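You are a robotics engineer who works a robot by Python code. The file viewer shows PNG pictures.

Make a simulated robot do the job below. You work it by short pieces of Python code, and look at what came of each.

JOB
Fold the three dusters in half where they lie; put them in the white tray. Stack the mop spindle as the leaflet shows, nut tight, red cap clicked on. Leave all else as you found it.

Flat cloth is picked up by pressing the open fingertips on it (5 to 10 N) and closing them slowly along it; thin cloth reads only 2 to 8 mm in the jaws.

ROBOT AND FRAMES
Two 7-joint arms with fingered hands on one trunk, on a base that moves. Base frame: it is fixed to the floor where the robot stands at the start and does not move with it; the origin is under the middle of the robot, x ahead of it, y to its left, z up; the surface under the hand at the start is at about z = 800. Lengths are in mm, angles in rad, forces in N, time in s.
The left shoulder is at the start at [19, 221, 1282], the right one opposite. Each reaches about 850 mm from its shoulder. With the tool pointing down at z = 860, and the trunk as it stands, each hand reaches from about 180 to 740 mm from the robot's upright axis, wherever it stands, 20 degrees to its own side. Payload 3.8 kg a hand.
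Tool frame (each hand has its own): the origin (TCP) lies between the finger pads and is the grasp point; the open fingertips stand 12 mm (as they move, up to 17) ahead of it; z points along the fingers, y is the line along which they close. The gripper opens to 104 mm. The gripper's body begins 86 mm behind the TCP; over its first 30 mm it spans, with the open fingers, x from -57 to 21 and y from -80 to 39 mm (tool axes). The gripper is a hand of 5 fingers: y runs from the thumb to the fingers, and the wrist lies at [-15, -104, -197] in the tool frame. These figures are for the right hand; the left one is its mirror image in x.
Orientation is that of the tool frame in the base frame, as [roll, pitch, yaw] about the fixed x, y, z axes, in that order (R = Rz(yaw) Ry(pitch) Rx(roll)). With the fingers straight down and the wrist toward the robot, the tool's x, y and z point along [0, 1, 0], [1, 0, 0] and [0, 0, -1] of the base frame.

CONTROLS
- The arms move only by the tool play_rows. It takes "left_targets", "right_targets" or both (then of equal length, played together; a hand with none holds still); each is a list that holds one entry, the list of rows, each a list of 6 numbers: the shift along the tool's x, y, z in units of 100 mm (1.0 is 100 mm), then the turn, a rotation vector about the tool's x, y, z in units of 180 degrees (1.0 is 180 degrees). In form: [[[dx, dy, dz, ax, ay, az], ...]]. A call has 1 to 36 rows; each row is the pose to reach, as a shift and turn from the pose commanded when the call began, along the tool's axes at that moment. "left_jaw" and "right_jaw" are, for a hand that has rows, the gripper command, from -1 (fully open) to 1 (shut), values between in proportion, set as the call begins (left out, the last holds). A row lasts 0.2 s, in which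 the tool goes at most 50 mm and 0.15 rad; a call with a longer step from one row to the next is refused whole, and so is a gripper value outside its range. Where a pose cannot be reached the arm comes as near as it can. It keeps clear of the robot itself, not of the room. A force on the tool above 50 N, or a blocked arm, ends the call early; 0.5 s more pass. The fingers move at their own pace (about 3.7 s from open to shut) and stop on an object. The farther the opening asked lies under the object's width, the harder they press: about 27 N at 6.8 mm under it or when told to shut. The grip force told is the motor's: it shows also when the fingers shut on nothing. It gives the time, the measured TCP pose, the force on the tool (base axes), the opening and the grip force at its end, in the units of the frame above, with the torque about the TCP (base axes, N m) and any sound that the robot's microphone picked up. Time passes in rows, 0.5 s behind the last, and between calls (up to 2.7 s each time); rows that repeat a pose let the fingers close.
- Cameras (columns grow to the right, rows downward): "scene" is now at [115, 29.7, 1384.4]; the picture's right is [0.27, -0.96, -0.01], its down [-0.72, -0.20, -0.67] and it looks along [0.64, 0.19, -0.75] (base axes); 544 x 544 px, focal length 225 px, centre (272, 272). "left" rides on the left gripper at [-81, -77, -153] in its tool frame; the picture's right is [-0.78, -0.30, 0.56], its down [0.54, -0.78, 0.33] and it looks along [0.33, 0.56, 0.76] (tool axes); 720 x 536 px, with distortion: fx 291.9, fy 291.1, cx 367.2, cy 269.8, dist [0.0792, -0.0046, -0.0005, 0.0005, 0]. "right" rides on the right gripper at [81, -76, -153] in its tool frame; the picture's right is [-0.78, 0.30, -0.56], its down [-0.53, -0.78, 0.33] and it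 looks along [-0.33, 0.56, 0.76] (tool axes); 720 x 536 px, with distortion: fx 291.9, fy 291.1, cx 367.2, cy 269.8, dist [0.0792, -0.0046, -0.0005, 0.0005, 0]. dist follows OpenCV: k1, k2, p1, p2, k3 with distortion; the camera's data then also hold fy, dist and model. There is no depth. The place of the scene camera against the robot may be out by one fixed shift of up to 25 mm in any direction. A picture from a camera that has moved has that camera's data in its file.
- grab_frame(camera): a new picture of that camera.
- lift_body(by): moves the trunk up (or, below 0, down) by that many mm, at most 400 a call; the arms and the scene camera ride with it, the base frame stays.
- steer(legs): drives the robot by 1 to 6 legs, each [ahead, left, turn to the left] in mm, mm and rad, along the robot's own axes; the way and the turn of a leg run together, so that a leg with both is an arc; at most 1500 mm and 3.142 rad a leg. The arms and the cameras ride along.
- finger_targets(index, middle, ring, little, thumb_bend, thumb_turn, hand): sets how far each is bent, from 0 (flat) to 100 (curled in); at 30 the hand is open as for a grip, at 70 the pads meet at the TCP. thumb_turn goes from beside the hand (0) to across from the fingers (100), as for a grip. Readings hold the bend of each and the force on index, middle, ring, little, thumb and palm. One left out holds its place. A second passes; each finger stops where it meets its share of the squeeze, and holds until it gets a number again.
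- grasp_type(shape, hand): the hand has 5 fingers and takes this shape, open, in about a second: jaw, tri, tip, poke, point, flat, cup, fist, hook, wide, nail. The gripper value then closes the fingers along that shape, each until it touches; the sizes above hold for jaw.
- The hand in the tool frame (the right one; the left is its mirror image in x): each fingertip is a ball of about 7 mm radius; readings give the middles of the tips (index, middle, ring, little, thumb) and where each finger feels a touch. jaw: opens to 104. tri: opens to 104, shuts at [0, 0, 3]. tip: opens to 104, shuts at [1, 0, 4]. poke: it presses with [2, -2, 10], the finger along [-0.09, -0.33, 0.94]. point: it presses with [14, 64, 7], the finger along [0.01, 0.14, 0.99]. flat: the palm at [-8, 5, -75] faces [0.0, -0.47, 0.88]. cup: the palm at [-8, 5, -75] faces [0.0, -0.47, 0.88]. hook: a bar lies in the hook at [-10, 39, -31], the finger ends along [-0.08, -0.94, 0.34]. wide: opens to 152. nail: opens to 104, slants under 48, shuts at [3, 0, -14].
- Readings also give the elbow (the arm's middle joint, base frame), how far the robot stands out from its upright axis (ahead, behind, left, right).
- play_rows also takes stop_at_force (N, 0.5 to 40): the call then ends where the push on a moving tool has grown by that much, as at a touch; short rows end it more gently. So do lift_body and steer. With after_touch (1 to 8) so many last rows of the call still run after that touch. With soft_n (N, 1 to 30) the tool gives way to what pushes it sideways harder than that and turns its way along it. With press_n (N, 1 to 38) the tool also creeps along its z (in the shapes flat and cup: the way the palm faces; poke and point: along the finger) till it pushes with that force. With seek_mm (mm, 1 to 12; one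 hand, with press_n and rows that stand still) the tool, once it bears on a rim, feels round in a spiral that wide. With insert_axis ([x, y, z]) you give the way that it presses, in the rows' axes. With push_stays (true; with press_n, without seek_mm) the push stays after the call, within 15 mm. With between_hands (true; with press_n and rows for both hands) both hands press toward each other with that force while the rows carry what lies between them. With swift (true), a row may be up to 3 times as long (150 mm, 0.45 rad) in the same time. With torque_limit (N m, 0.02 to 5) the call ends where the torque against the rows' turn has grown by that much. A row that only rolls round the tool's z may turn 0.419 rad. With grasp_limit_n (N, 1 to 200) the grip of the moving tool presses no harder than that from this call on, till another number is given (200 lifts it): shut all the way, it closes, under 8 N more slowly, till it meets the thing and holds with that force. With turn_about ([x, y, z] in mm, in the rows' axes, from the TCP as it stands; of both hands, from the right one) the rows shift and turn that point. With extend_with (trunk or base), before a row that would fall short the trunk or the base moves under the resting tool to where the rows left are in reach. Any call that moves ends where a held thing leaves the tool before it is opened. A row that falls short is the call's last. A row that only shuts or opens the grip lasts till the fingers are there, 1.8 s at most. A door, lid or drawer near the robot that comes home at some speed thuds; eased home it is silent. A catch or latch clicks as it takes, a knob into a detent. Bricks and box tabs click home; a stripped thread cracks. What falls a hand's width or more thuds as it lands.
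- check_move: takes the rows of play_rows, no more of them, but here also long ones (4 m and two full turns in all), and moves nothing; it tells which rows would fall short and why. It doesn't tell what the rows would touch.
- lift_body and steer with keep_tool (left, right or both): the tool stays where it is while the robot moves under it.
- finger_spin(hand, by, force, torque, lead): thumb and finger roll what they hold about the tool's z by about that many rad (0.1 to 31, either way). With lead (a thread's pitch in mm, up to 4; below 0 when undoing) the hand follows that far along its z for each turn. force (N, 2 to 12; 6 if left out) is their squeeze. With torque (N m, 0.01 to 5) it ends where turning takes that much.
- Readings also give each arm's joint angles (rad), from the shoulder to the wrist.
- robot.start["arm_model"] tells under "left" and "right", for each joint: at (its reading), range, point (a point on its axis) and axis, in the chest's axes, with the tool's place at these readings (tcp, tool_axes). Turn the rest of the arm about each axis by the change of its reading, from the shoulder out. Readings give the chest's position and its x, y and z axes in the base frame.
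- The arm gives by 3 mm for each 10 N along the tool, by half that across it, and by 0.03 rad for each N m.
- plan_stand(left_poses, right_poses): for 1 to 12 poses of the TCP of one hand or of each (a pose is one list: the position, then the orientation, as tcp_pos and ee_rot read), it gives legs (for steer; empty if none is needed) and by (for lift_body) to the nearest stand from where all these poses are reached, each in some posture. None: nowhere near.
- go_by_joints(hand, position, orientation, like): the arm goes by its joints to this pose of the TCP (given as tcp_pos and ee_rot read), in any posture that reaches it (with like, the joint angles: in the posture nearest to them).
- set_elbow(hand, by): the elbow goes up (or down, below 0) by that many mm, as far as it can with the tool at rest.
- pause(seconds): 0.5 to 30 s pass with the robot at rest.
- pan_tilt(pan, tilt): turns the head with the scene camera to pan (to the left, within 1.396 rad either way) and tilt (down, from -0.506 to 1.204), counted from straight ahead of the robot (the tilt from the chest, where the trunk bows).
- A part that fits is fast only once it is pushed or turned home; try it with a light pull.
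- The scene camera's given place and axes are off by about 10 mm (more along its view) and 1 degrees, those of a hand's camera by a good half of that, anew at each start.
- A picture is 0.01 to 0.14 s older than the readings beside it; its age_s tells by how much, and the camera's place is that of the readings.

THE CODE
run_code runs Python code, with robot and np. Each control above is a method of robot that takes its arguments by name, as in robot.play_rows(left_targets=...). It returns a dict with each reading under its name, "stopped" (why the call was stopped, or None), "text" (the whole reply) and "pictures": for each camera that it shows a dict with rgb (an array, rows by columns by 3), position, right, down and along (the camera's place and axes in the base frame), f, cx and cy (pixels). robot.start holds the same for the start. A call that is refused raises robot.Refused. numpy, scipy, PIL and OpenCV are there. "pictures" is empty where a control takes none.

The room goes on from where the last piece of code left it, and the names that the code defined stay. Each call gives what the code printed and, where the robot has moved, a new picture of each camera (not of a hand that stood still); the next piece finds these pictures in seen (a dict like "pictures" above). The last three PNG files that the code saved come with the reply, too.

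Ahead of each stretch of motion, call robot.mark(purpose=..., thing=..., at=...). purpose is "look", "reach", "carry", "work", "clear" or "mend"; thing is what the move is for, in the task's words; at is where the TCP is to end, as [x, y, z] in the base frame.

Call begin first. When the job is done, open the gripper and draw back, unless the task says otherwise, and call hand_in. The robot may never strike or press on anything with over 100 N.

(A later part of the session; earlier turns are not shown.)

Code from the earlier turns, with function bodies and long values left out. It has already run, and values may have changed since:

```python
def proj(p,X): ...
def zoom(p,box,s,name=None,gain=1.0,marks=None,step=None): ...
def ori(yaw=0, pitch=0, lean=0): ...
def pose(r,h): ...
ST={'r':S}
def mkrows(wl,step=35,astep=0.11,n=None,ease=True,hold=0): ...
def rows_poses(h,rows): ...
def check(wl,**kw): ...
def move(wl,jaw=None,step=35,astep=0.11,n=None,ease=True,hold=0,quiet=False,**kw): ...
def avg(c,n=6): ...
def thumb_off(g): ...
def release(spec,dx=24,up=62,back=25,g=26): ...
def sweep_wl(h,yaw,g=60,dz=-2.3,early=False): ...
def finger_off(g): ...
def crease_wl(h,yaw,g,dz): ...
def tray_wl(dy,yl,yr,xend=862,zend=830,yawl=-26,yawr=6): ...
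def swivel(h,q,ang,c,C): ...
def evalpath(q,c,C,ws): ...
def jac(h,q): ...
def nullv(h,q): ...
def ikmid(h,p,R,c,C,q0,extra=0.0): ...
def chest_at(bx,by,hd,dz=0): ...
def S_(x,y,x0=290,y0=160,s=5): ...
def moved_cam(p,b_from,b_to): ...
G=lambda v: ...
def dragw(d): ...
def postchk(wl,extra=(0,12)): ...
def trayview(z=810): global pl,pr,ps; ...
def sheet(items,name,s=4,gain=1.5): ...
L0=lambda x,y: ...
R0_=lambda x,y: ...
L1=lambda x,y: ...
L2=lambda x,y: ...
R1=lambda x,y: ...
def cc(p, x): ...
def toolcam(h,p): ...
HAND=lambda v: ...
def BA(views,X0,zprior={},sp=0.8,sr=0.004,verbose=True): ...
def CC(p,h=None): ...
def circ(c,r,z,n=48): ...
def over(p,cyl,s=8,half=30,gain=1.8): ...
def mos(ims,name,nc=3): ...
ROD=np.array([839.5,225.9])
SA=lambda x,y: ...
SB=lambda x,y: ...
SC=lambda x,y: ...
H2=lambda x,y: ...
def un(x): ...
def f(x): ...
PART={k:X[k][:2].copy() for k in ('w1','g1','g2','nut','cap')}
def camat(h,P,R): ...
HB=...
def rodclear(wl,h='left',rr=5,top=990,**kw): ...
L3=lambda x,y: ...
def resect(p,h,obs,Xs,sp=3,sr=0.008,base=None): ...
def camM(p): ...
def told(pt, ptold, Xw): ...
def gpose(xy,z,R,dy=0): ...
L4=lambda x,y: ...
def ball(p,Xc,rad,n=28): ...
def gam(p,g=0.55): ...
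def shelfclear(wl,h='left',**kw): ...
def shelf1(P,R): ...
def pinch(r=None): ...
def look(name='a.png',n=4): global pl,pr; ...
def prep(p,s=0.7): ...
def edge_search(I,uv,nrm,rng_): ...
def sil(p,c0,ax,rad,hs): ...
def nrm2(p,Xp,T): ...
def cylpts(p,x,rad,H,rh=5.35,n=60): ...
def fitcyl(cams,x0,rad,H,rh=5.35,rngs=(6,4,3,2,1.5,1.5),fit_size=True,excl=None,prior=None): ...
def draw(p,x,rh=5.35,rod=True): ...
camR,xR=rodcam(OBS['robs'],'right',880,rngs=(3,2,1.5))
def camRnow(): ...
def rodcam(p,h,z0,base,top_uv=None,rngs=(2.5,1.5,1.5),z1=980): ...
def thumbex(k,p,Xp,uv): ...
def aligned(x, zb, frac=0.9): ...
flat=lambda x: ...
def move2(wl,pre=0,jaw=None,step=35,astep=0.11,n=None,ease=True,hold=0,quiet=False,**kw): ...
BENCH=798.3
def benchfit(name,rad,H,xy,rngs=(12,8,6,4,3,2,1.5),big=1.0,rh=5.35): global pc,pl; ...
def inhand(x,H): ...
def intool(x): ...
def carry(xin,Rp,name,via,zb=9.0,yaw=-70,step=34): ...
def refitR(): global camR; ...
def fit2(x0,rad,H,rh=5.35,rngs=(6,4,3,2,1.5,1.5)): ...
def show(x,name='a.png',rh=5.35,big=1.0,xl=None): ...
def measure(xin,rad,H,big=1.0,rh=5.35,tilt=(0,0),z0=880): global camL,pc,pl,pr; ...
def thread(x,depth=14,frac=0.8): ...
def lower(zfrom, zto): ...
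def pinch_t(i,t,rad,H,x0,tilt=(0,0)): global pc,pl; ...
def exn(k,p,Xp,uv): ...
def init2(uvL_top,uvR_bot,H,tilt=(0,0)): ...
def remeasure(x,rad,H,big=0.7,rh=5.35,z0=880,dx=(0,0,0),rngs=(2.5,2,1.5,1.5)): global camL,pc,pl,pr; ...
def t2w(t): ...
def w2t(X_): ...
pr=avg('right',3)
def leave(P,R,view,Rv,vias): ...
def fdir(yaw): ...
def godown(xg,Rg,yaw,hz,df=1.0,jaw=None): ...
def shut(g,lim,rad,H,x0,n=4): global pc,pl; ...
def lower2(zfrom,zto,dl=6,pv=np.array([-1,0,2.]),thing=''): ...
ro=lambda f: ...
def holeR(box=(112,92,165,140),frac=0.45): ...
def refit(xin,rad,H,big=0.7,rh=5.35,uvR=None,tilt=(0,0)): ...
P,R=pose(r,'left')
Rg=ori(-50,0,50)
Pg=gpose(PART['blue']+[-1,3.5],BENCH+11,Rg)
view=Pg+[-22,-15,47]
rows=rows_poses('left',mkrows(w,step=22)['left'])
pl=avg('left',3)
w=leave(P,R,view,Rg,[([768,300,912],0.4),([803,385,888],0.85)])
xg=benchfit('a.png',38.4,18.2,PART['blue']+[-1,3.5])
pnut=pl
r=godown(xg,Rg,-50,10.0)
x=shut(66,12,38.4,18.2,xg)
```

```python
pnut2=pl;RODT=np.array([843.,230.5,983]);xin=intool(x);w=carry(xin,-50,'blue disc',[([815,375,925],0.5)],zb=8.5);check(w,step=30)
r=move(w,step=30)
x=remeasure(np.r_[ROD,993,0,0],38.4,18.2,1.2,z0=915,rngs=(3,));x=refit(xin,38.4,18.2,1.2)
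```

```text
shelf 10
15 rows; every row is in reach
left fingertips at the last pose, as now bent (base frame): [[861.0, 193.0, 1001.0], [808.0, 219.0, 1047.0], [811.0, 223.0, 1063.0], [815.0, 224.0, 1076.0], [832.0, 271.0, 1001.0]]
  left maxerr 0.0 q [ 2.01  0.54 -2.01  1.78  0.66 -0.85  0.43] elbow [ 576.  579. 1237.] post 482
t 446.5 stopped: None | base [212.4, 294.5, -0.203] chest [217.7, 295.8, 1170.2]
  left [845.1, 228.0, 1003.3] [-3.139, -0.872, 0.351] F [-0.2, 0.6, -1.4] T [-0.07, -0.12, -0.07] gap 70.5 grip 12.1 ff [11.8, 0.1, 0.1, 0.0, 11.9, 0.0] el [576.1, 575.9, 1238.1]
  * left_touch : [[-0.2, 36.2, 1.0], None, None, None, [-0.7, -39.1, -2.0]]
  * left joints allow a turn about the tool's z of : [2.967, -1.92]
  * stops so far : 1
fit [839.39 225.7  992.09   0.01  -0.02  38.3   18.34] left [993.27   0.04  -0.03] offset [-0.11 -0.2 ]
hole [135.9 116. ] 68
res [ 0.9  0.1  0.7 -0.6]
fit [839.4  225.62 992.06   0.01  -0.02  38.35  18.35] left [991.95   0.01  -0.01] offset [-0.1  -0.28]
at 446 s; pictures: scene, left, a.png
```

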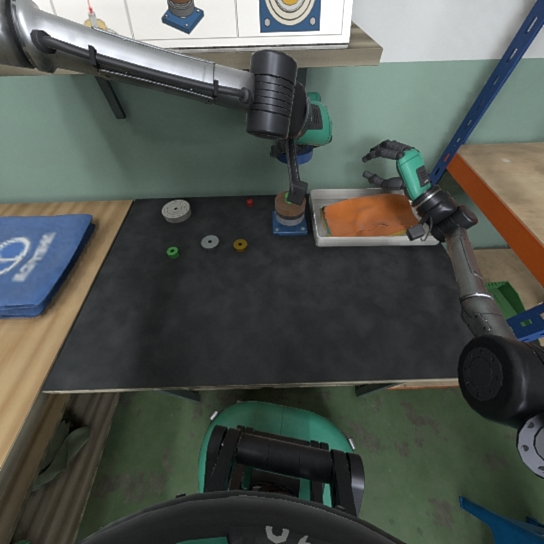

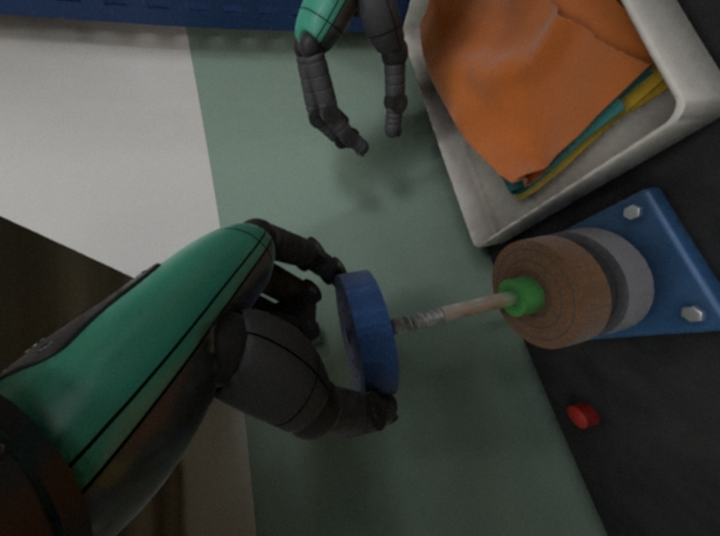

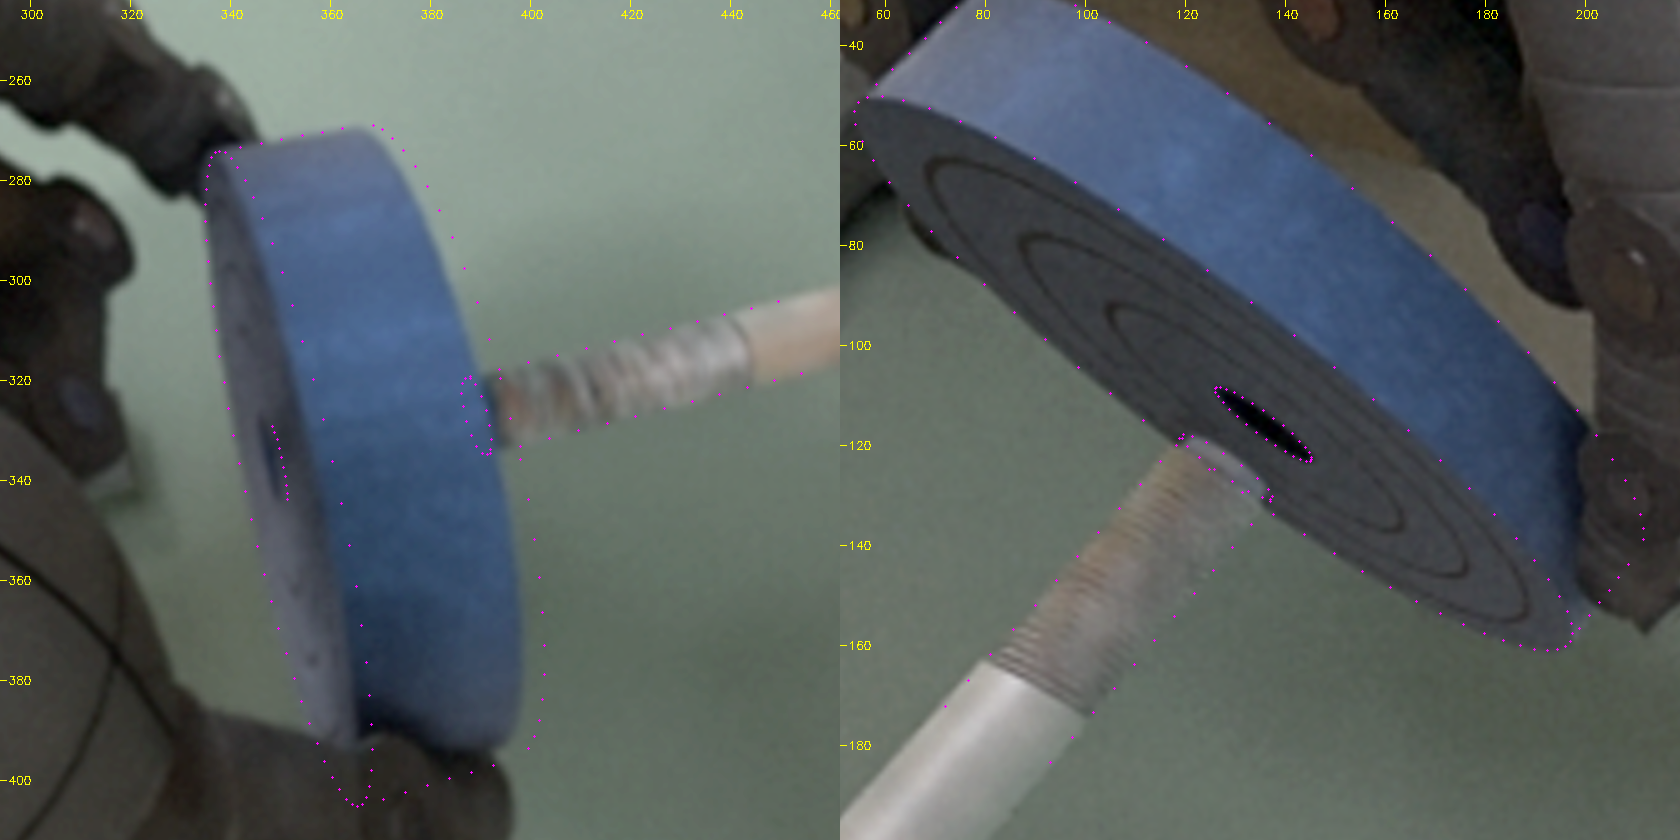

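```python
P,R=pose(ST['r'],'left')
r=move({'left':[(P+[0.1,0.2,-25],R)]},n=4,ease=False,stop_at_force=3)
if r['stopped'] is None: r=lower2(992.06+pose(r,'left')[0][2]-P[2],893,7,np.array([-1,0,0.]),'blue disc')
pl=avg('left',3);zoom(gam(pl,0.6),(300,230,480,410),5,'a.png',1.3)
```

```text
t 448.0 stopped: None | base [212.4, 294.5, -0.203] chest [217.5, 296.2, 1170.2]
  left [844.7, 228.4, 978.9] [3.142, -0.876, 0.349] F [-0.4, 0.8, -1.9] T [-0.08, -0.25, -0.04] gap 70.6 grip 11.6 ff [11.5, 0.1, 0.1, 0.0, 11.9, 0.0] el [579.2, 575.0, 1223.9]
  * left_touch : [[-0.8, 36.0, 1.4], None, None, None, [-0.5, -38.9, -2.0]]
  * left joints allow a turn about the tool's z of : [2.967, -2.967]
  * stops so far : 1
F [0.9, 1.3, -1.1] [12.0, 0.0, 0.0, 0.0, 12.4, 0.0] None
t 450.7 stopped: stopped in row 3 (left hand): the force on the tool changed by as much as was asked; the commanded pose now lies on the row's line, as far along as the tool got | base [212.4, 294.5, -0.203] chest [217.3, 296.2, 1170.2]
  left [844.8, 228.7, 904.8] [-3.139, -0.991, 0.345] F [0.3, 1.0, -0.4] T [-0.04, -0.16, -0.07] gap 68.9 grip 11.1 ff [11.2, 0.0, 0.0, 0.0, 11.5, 0.0] el [588.9, 557.1, 1177.0]
  * left_touch : [[0.2, 36.5, 0.5], None, None, None, [-1.5, -38.8, -2.3]]
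  * left joints allow a turn about the tool's z of : [2.618, -2.967]
  * stops so far : 1
  * stopped in row 3 (left hand) : the force on the tool changed by as much as was asked; the commanded pose now lies on the row's line, as far along as the tool got
bottom 893.4877016472166
at 451 s; pictures: scene, left, a.png
```

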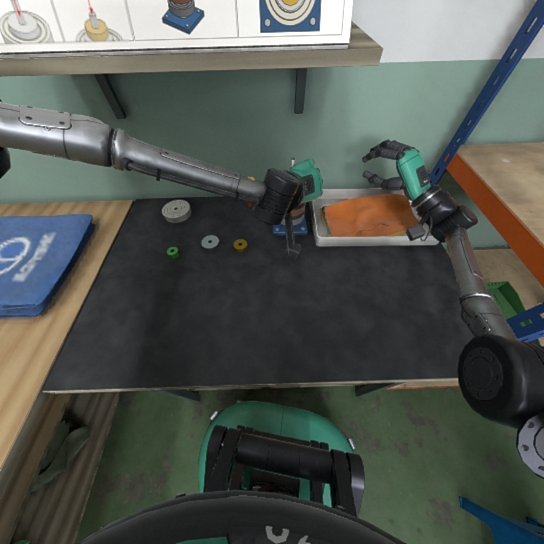

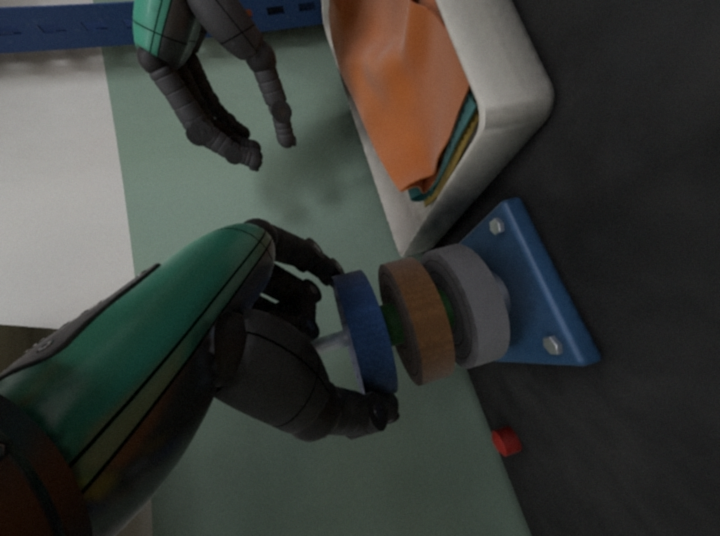

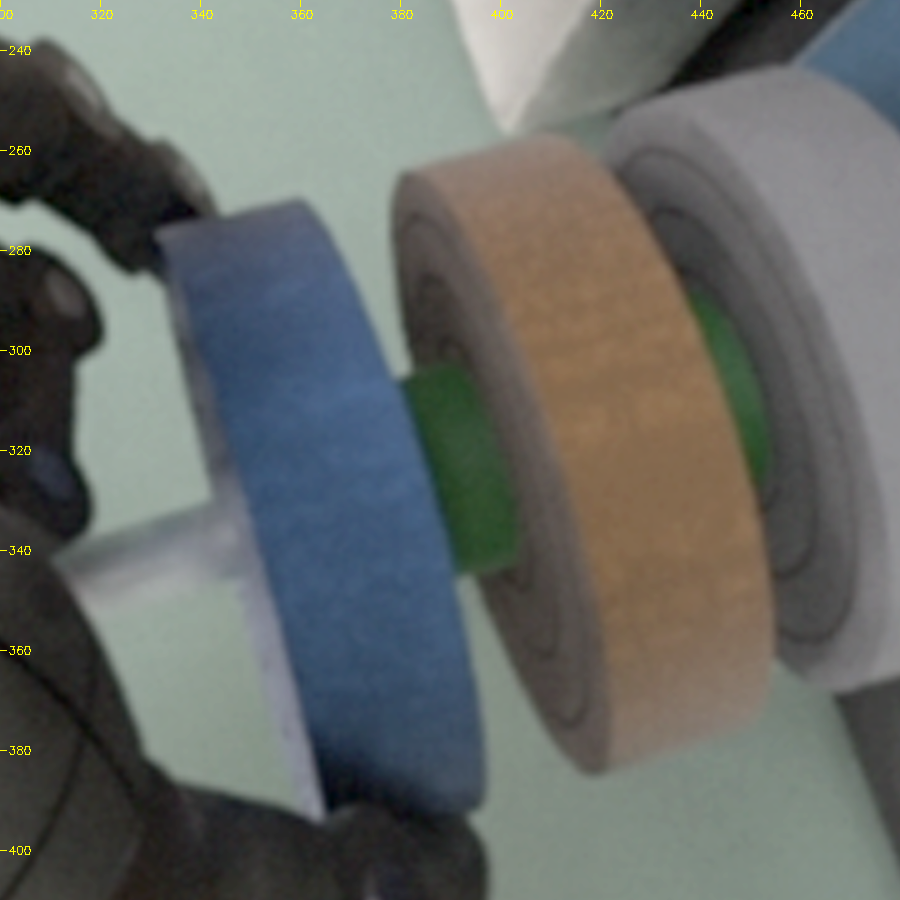

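```python
P,R=pose(ST['r'],'left');Rg=ori(-70,0,50);Pg=gpose(PART['g3']+[0,4],BENCH+9.5,Rg);view=Pg+[-10,-4,32]
robot.mark(purpose="clear",thing="blue disc",at=[float(v) for v in P+[-50,-14,10]])
r=move2({'left':[(P+[-20,-7,3],R),(P+[-50,-14,12],R)]},pre=3,jaw=86,n=3,ease=False,quiet=True)
robot.mark(purpose="reach",thing="green spacer",at=[float(v) for v in Pg])
P1,R1=pose(r,'left')
r=move({'left':[(P1+[-24,24,6],R1),([745,400,890],Rg),(view,Rg)]},jaw=42,step=32)
xg=benchfit('a.png',13.0,13.9,PART['g3']+[0,4],rngs=(10,8,6,4,3,2,1.5));inhand(xg,13.9);print(r['left_fingertips'])
```

```text
t 456.5 stopped: None | base [212.4, 294.5, -0.203] chest [217.4, 296.1, 1169.9]
  left [733.4, 521.9, 842.0] [-3.139, -0.881, 0.35] F [-1.0, 0.0, -0.5] T [0.01, -0.15, 0.02] gap 42.0 grip 0.1 ff [0.1, 0.0, 0.0, 0.0, 0.0, 0.1] el [380.0, 787.0, 1147.9]
  * left joints allow a turn about the tool's z of : [0.0, -4.363]
  * stops so far : 1
fit [742.9  524.49 797.95  -0.01  -0.    13.    13.9 ]
part centre (f,y,up) from TCP [  9.8   0.8 -37.1] tilt f,y [-0.01  0.  ]
[[0.2, 28.0, 4.0], [9.2, -4.0, -47.0], [24.9, -7.6, -56.0], [36.9, -7.7, -61.7], [-0.1, -28.5, 2.3]]
at 456 s; pictures: scene, left, a.png
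```

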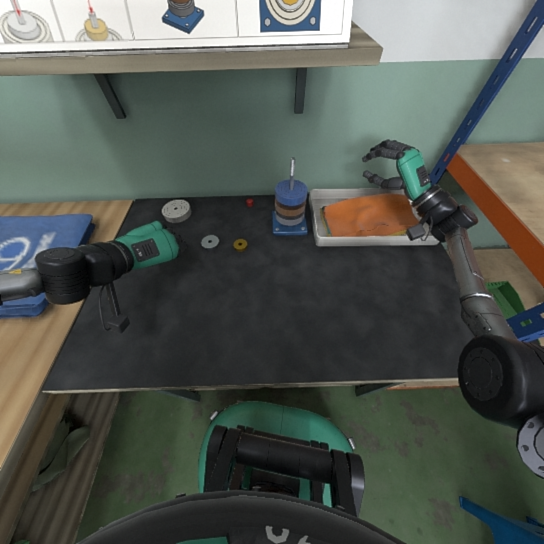

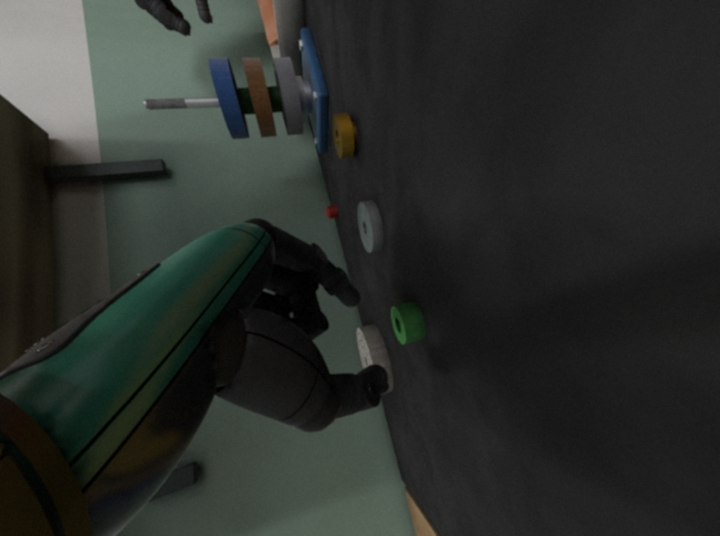

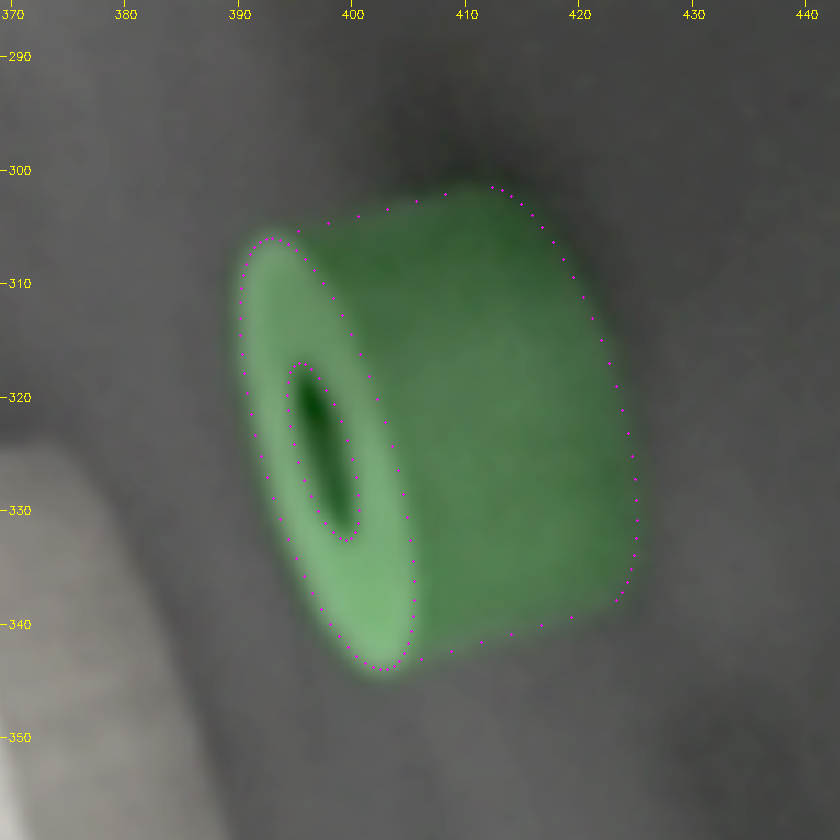

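```python
def ydir(yaw): return np.array([np.cos(np.radians(yaw)),np.sin(np.radians(yaw))])
Pg=gpose(xg[:2]+2.2*fdir(-70)+0.8*ydir(-70),xg[2]+1.4+8.2,Rg)
r=move({'left':[(Pg+[-1,-0.4,14],Rg),(Pg+[0,0,7],Rg)]},n=3,ease=False,quiet=True)
r=move({'left':[(Pg,Rg)]},n=2,ease=False,stop_at_force=2.5)
x=shut(18,10,13.0,13.9,xg)
```

```text
t 458.3 stopped: None | base [212.4, 294.5, -0.203] chest [217.4, 296.1, 1169.9]
  left [743.4, 524.0, 809.2] [-3.142, -0.869, 0.354] F [-0.2, 0.7, -1.1] T [-0.08, -0.14, -0.08] gap 42.0 grip 0.0 ff [0.1, 0.0, 0.0, 0.1, 0.0, 0.0] el [405.0, 778.0, 1143.1]
  * left joints allow a turn about the tool's z of : [0.0, -4.189]
  * stops so far : 1
t 460.4 stopped: None | base [212.4, 294.5, -0.203] chest [217.4, 296.1, 1169.9]
  left [743.4, 523.8, 809.4] [-3.142, -0.869, 0.352] F [-0.2, 0.5, -1.1] T [-0.06, -0.13, -0.07] gap 24.4 grip 8.0 ff [6.6, 0.1, 0.0, 0.0, 6.6, 0.0] el [405.0, 778.0, 1143.1]
  * left_mean force : [-0.18, 0.62, -1.03]
  * left_touch : [[-1.0, 12.0, 2.1], None, None, None, [-0.6, -13.8, 0.6]]
  * right_mean force : [-1.63, 0.39, 1.62]
  * left joints allow a turn about the tool's z of : [0.0, -4.189]
  * stops so far : 1
[[0.0, 17.3, 3.4], [9.3, -3.1, -57.7], [24.7, -6.3, -65.2], [37.0, -6.0, -70.0], [0.4, -18.0, 2.2]] [62.0, 100.0, 100.0, 100.0, 60.0, 100.0]
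[745.05 524.53 797.27   0.03  -0.    13.    13.9 ]
part centre (f,y,up) from TCP [ 1.8 -0.1 -5.2] tilt f,y [0.03 0.01]
  touch 0 [ 1.  12.  -2.1] tip [ 2.6 17.3 -2.2]
  touch 4 [  0.1 -13.8  -0.8] tip [  1.9 -18.   -1.1]
at 460 s; pictures: scene, left, a.png
```

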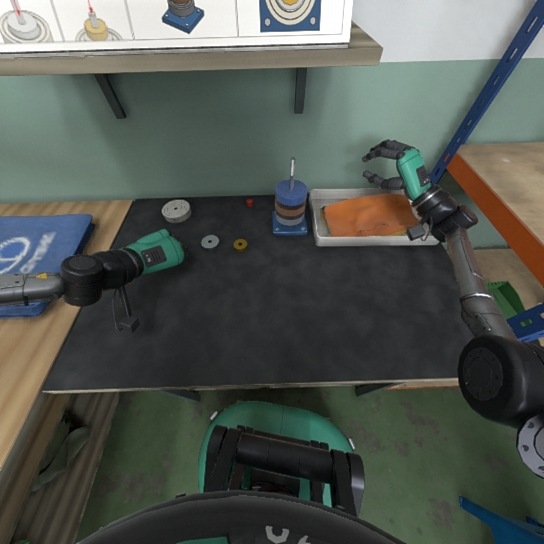

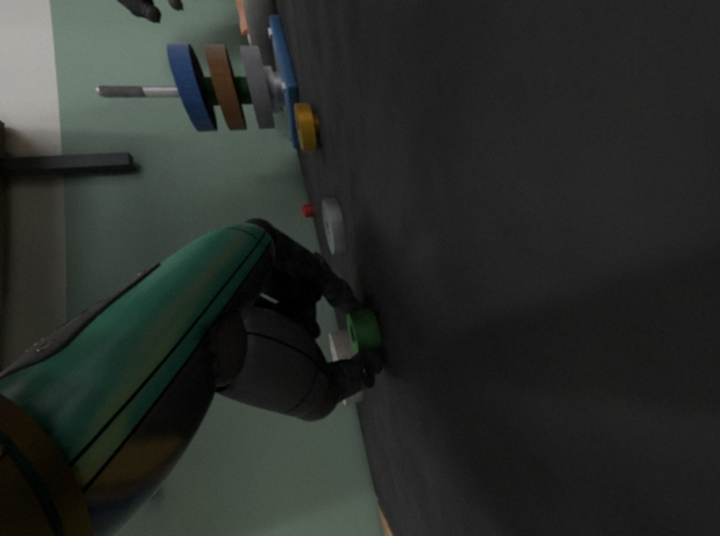

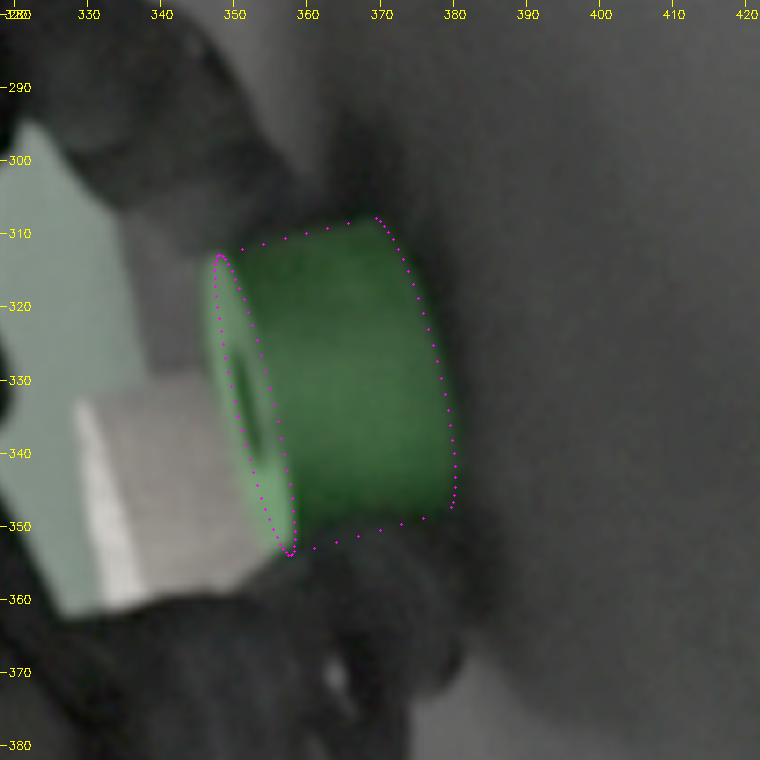

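```python
xin=intool(x+np.r_[-2*fdir(-70),0,0,0,0,0]);w=carry(xin,-70,'green spacer',[([760,410,925],0.5)],zb=8.5);check(w,step=32)
r=move(w,step=32)
x=remeasure(np.r_[ROD,993,0,0],13.0,13.9,0.7,z0=928,rngs=(3,));x=refit(xin,13.0,13.9)
```

```text
shelf 10
18 rows; every row is in reach
left fingertips at the last pose, as now bent (base frame): [[850.0, 215.0, 1002.0], [805.0, 220.0, 1048.0], [808.0, 224.0, 1065.0], [812.0, 226.0, 1077.0], [837.0, 248.0, 1003.0]]
  left maxerr 0.0 q [ 1.86  0.59 -1.83  1.78  0.64 -0.93  0.3 ] elbow [ 579.  590. 1201.] post 482
t 464.6 stopped: None | base [212.4, 294.5, -0.203] chest [217.4, 296.1, 1170.0]
  left [842.4, 229.8, 1005.1] [3.136, -0.877, 0.354] F [-0.2, 0.8, -1.2] T [-0.1, -0.14, -0.11] gap 24.4 grip 8.2 ff [6.7, 0.1, 0.0, 0.0, 6.7, 0.0] el [579.0, 588.9, 1204.0]
  * left_touch : [[-1.3, 12.0, 1.7], None, None, None, [-1.4, -12.5, 0.9]]
  * left joints allow a turn about the tool's z of : [2.967, -2.793]
  * stops so far : 1
fit [840.04 227.12 993.47  -0.08  -0.04  13.12  15.14] left [992.38  -0.07  -0.03] offset [0.54 1.22]
hole [137.6 113.2] 64
res [ 0.1  0.   0.1 -0.1]
fit [839.2  226.7  995.14  -0.02   0.    12.96  13.94] left [995.55   0.04  -0.  ] offset [-0.3  0.8]
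at 465 s; pictures: scene, left, a.png
```

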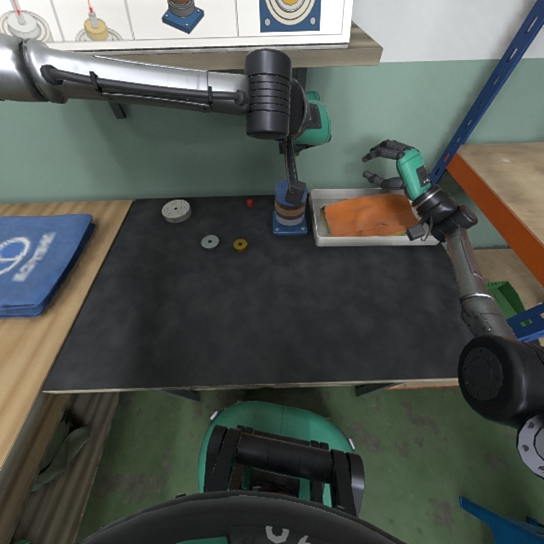

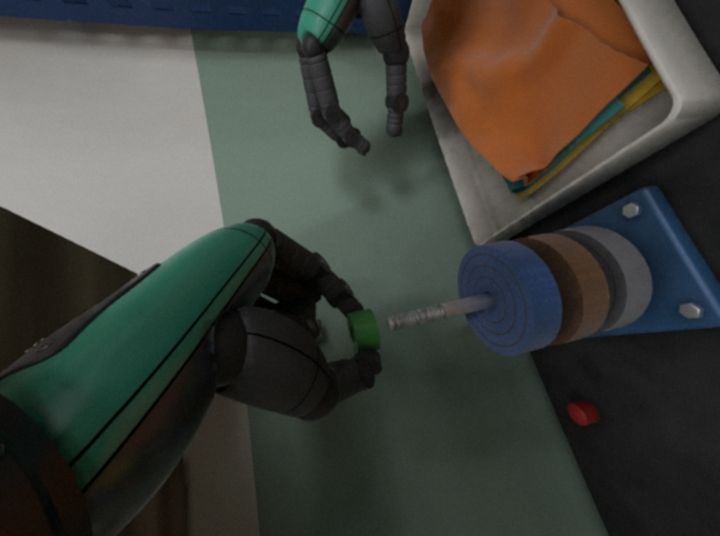

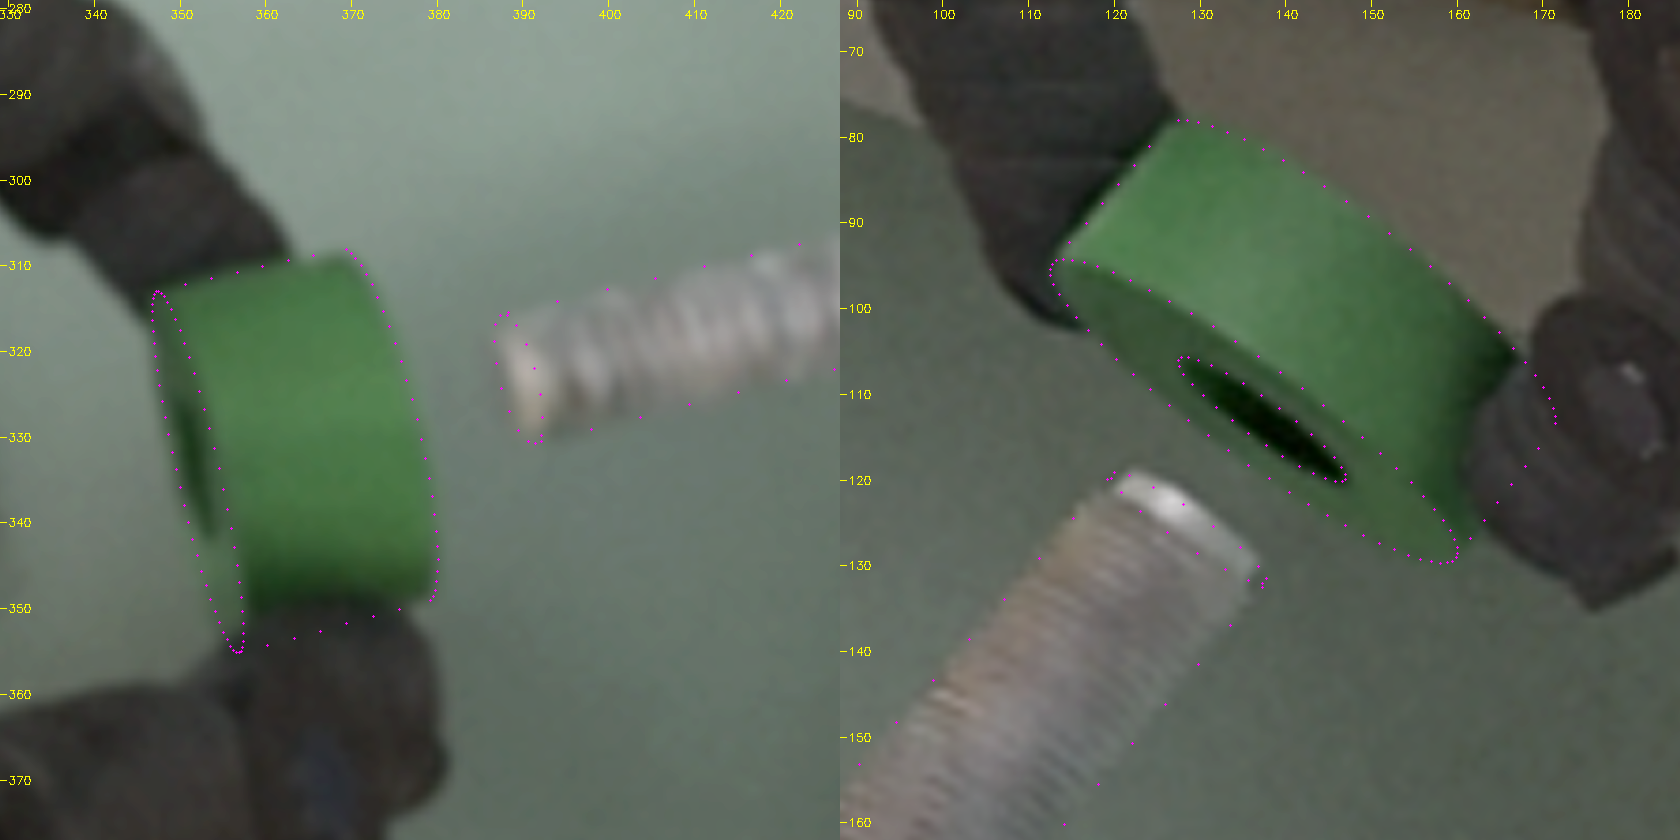

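```python
P,R=pose(ST['r'],'left');d=np.r_[ROD-x[:2],0]
r=move({'left':[(P+d+[0,0,-5],R),(P+d+[0,0,-26],R)]},n=5,ease=False,stop_at_force=3)
if r['stopped'] is None: r=lower2(x[2]+pose(r,'left')[0][2]-P[2],911.3,7,np.array([-1,0,1.5]),'green spacer')
pl=avg('left',3);zoom(gam(pl,0.6),(300,230,480,410),5,'a.png',1.3)
```

```text
t 466.1 stopped: None | base [212.4, 294.5, -0.203] chest [217.4, 296.0, 1170.0]
  left [842.2, 229.6, 978.4] [3.136, -0.877, 0.354] F [-0.2, 0.2, -0.9] T [-0.07, -0.11, -0.08] gap 24.7 grip 8.4 ff [6.9, 0.0, 0.0, 0.1, 6.7, 0.1] el [581.0, 587.0, 1190.0]
  * left_touch : [[-1.0, 10.9, 2.4], None, None, None, [0.2, -12.6, 1.1]]
  * left joints allow a turn about the tool's z of : [2.967, -2.967]
  * stops so far : 1
F [-1.0, 0.2, -1.0] [3.3, 0.0, 0.0, 0.0, 3.3, 0.0] None
t 468.7 stopped: stopped in row 3 (left hand): the force on the tool changed by as much as was asked; the commanded pose now lies on the row's line, as far along as the tool got | base [212.4, 294.5, -0.203] chest [217.1, 296.2, 1171.0]
  left [842.0, 229.1, 920.4] [3.136, -0.993, 0.357] F [-0.6, 0.7, -0.4] T [-0.09, -0.22, -0.1] gap 25.1 grip 5.9 ff [4.9, 0.0, 0.0, 0.0, 4.6, 0.1] el [585.0, 574.0, 1154.0]
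  * left_touch : [[-1.0, 11.9, 2.4], None, None, None, [-0.1, -12.9, 0.9]]
  * left joints allow a turn about the tool's z of : [3.142, -3.142]
  * stops so far : 1
  * stopped in row 3 (left hand) : the force on the tool changed by as much as was asked; the commanded pose now lies on the row's line, as far along as the tool got
bottom 910.5146277786574
at 469 s; pictures: scene, left, a.png
```

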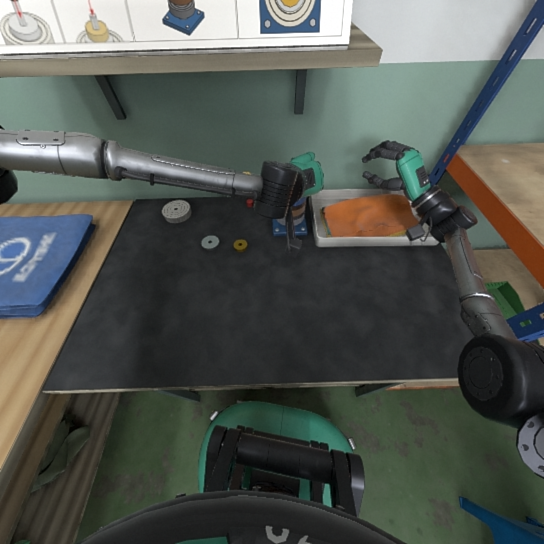

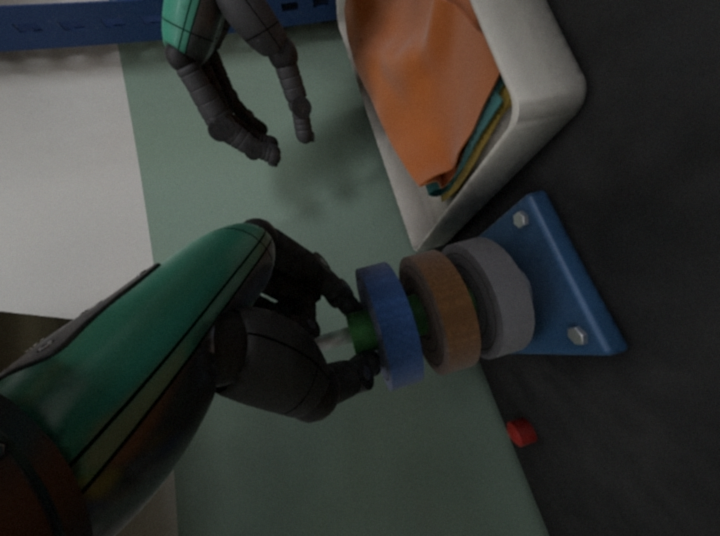

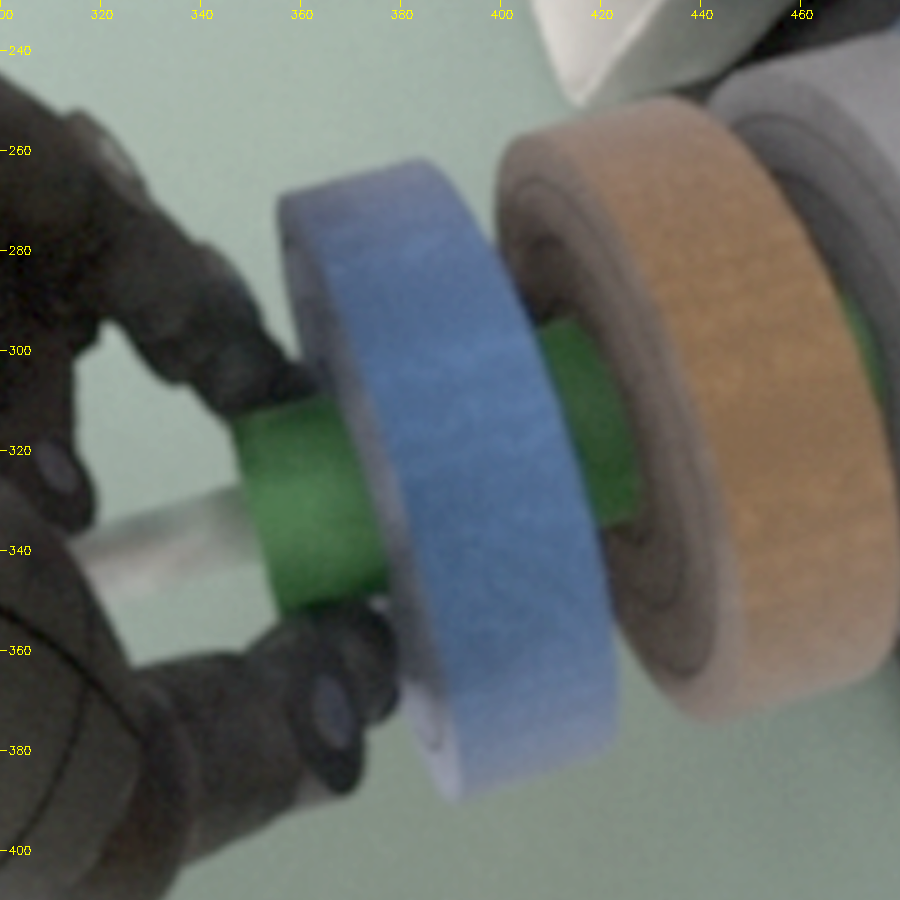

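```python
P,R=pose(ST['r'],'left');Rg=ori(-50,0,50);Pg=gpose(PART['white']+[-1,3.5],BENCH+11,Rg);view=Pg+[-22,-15,47]
w=leave(P,R,view,Rg,[([770,300,940],0.35),([812,440,895],0.8)])
robot.mark(purpose="reach",thing="white disc",at=[float(v) for v in Pg])
r=move2(w,pre=3,jaw=98,step=32);print(r['left_fingertips'],r['left_bend'])
xg=benchfit('a.png',38.4,18.2,PART['white']+[-1,3.5])
```

```text
t 474.8 stopped: None | base [212.4, 294.5, -0.203] chest [217.3, 296.3, 1171.0]
  left [875.3, 530.6, 858.1] [3.142, -0.872, 0.694] F [-0.7, 0.8, -0.6] T [-0.06, -0.14, -0.12] gap 95.9 grip 0.0 ff [0.0, 0.0, 0.0, 0.0, 0.0, 0.1] el [491.0, 727.0, 1146.1]
  * left joints allow a turn about the tool's z of : [3.491, -3.665]
  * stops so far : 1
[[0.2, 56.0, 3.2], [7.6, -4.0, -46.7], [25.1, -7.4, -55.1], [35.1, -7.9, -62.5], [1.1, -57.4, 2.1]] [32.0, 93.0, 95.0, 96.0, 34.0, 98.0]
fit [897.2  547.27 798.29   0.01  -0.01  38.4   18.2 ]
at 475 s; pictures: scene, left, a.png
```

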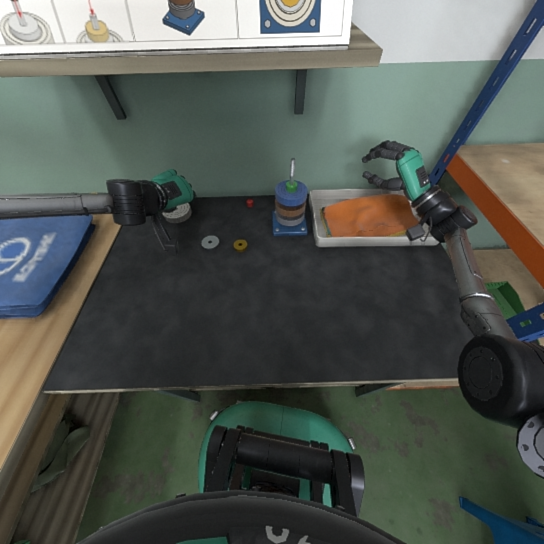

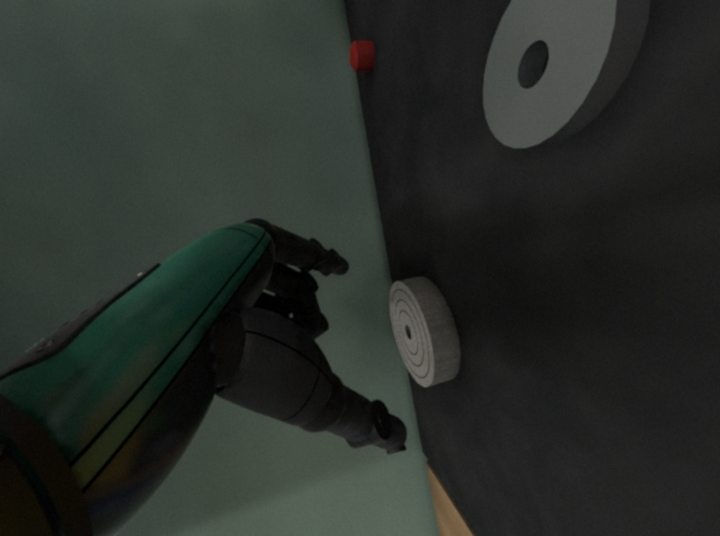

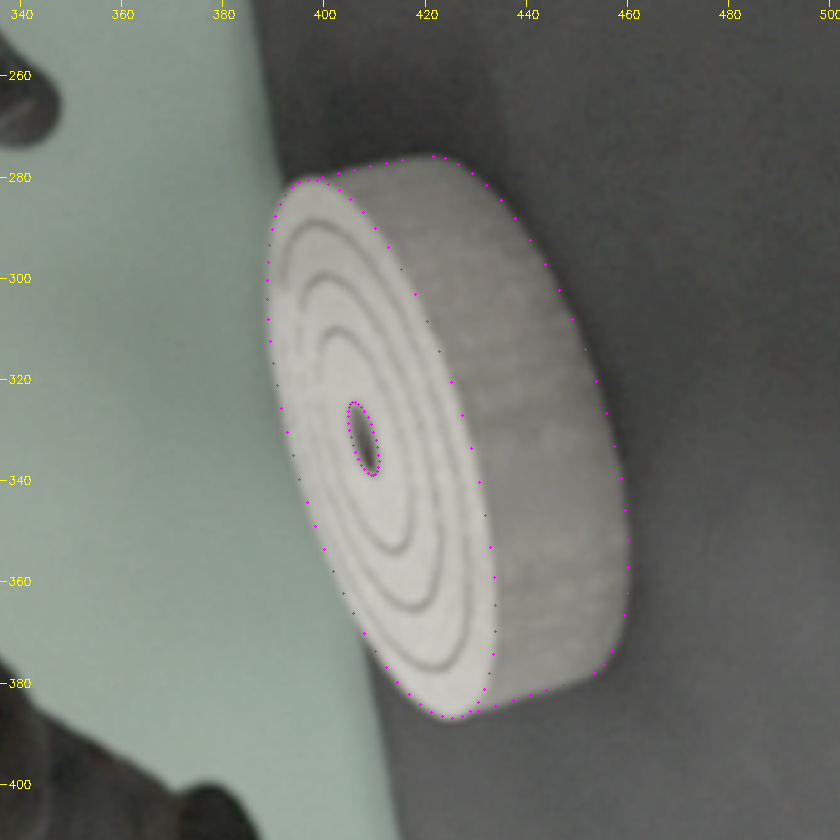

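```python
r=godown(xg,Rg,-50,10.0,df=0.3)
x=shut(66,12,38.4,18.2,xg)
```

```text
t 476.7 stopped: None | base [212.4, 294.5, -0.203] chest [217.2, 296.3, 1170.6]
  left [895.8, 545.7, 811.3] [-3.139, -0.873, 0.692] F [-0.7, 0.3, -0.8] T [0.0, -0.17, -0.05] gap 95.9 grip 0.0 ff [0.0, 0.0, 0.1, 0.0, 0.0, 0.0] el [507.3, 710.0, 1129.0]
  * left joints allow a turn about the tool's z of : [0.524, -3.142]
  * stops so far : 1
Pg [895.7 546.  811.6]
t 478.6 stopped: None | base [212.4, 294.5, -0.203] chest [217.3, 296.3, 1170.6]
  left [895.8, 545.6, 811.5] [-3.139, -0.873, 0.692] F [-0.8, 0.4, -0.8] T [-0.01, -0.19, -0.07] gap 70.1 grip 12.2 ff [10.2, 0.1, 0.0, 0.0, 10.3, 0.1] el [507.3, 710.0, 1129.0]
  * left_mean force : [-0.72, 0.32, -0.84]
  * left_touch : [[-1.3, 36.9, 3.3], None, None, None, [0.3, -37.0, 4.4]]
  * right_mean force : [-1.65, 0.48, 1.45]
  * left joints allow a turn about the tool's z of : [0.524, -3.142]
  * stops so far : 1
[[-1.1, 41.0, 3.9], [8.3, -3.4, -58.0], [25.4, -5.9, -63.9], [37.6, -5.9, -70.2], [-0.8, -42.1, 2.9]] [43.0, 100.0, 100.0, 100.0, 42.0, 100.0]
[897.52 546.78 798.9    0.01  -0.01  38.4   18.2 ]
part centre (f,y,up) from TCP [ 2.1  0.2 -3.5] tilt f,y [-0.    0.01]
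  touch 0 [ 1.7 36.9 -3.2] tip [ 2.3 41.  -3.4]
  touch 4 [  3.6 -37.   -2.5] tip [  1.7 -42.1  -2.4]
at 479 s; pictures: scene, left, a.png
```

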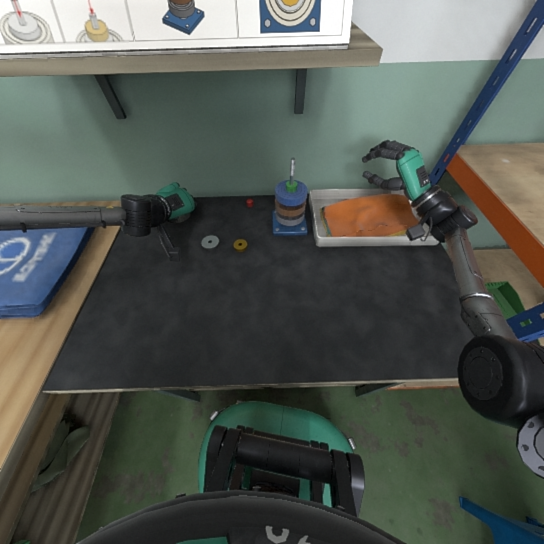

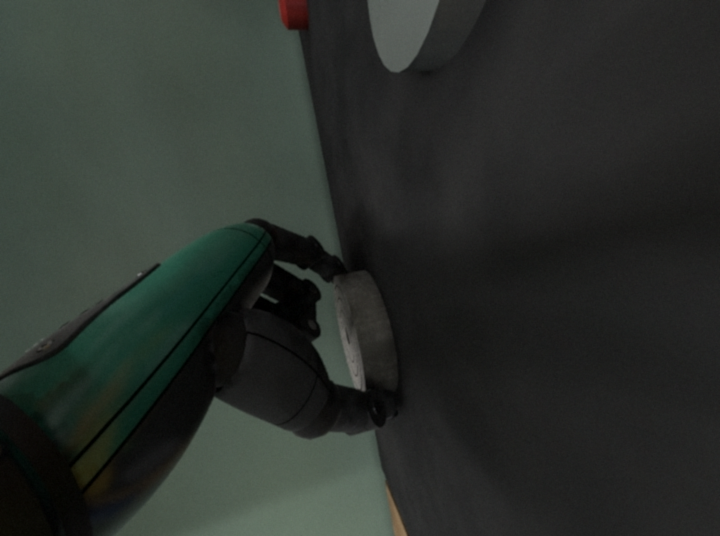

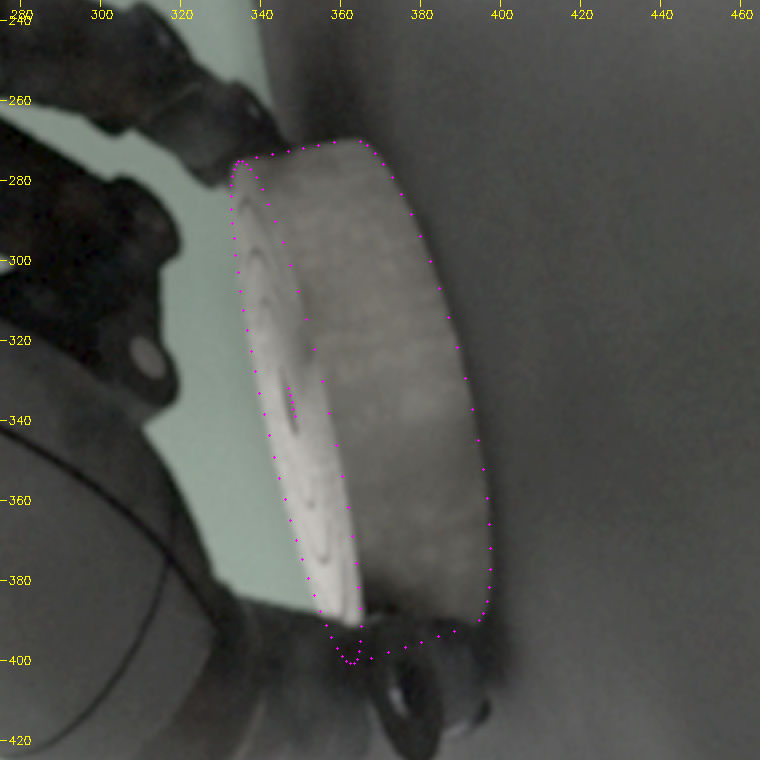

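```python
camR_ref=camR;ZR=930
def refitR():
    global camR
    camR,xr=rodcam(pr,'right',ZR,np.zeros(6),rngs=(3,2,1.5),z1=976);return xr
xin=intool(x);w=carry(xin,-50,'white disc',[([825,420,935],0.5)],zb=8.5);check(w,step=32)
r=move(w,step=32)
x=remeasure(np.r_[ROD,993,0,0],38.4,18.2,1.2,z0=935,rngs=(3,));x=refit(xin,38.4,18.2,1.2);print(proj(camR,np.r_[ROD,985]),proj(camR_ref,np.r_[ROD,985]))
```

```text
shelf 11
19 rows; every row is in reach
left fingertips at the last pose, as now bent (base frame): [[857.0, 192.0, 1000.0], [803.0, 219.0, 1047.0], [808.0, 224.0, 1064.0], [811.0, 225.0, 1077.0], [829.0, 270.0, 1002.0]]
  left maxerr 0.0 q [ 1.89  0.59 -1.87  1.79  0.64 -0.92  0.32] elbow [ 579.  589. 1209.] post 481
t 482.9 stopped: None | base [212.4, 294.5, -0.203] chest [217.2, 296.1, 1171.1]
  left [841.1, 229.1, 1003.7] [3.142, -0.876, 0.349] F [-0.2, 0.6, -1.2] T [-0.09, -0.13, -0.09] gap 70.6 grip 12.1 ff [10.6, 0.1, 0.0, 0.0, 10.5, 0.0] el [577.9, 588.0, 1209.1]
  * left_touch : [[-1.2, 36.6, 4.1], None, None, None, [1.2, -37.3, 4.3]]
  * left joints allow a turn about the tool's z of : [2.967, -2.793]
  * stops so far : 1
fit [839.81 226.25 993.38  -0.    -0.01  38.52  18.22] left [993.12   0.03   0.  ] offset [0.31 0.35]
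hole [135.9 115.8] 57
res [ 0.1  0.   0.1 -0.1]
fit [839.85 226.32 993.27   0.    -0.01  38.55  18.25] left [993.     0.03   0.  ] offset [0.35 0.42]
[[128.22 124.69]] [[129.3  125.16]]
at 483 s; pictures: scene, left, a.png
```

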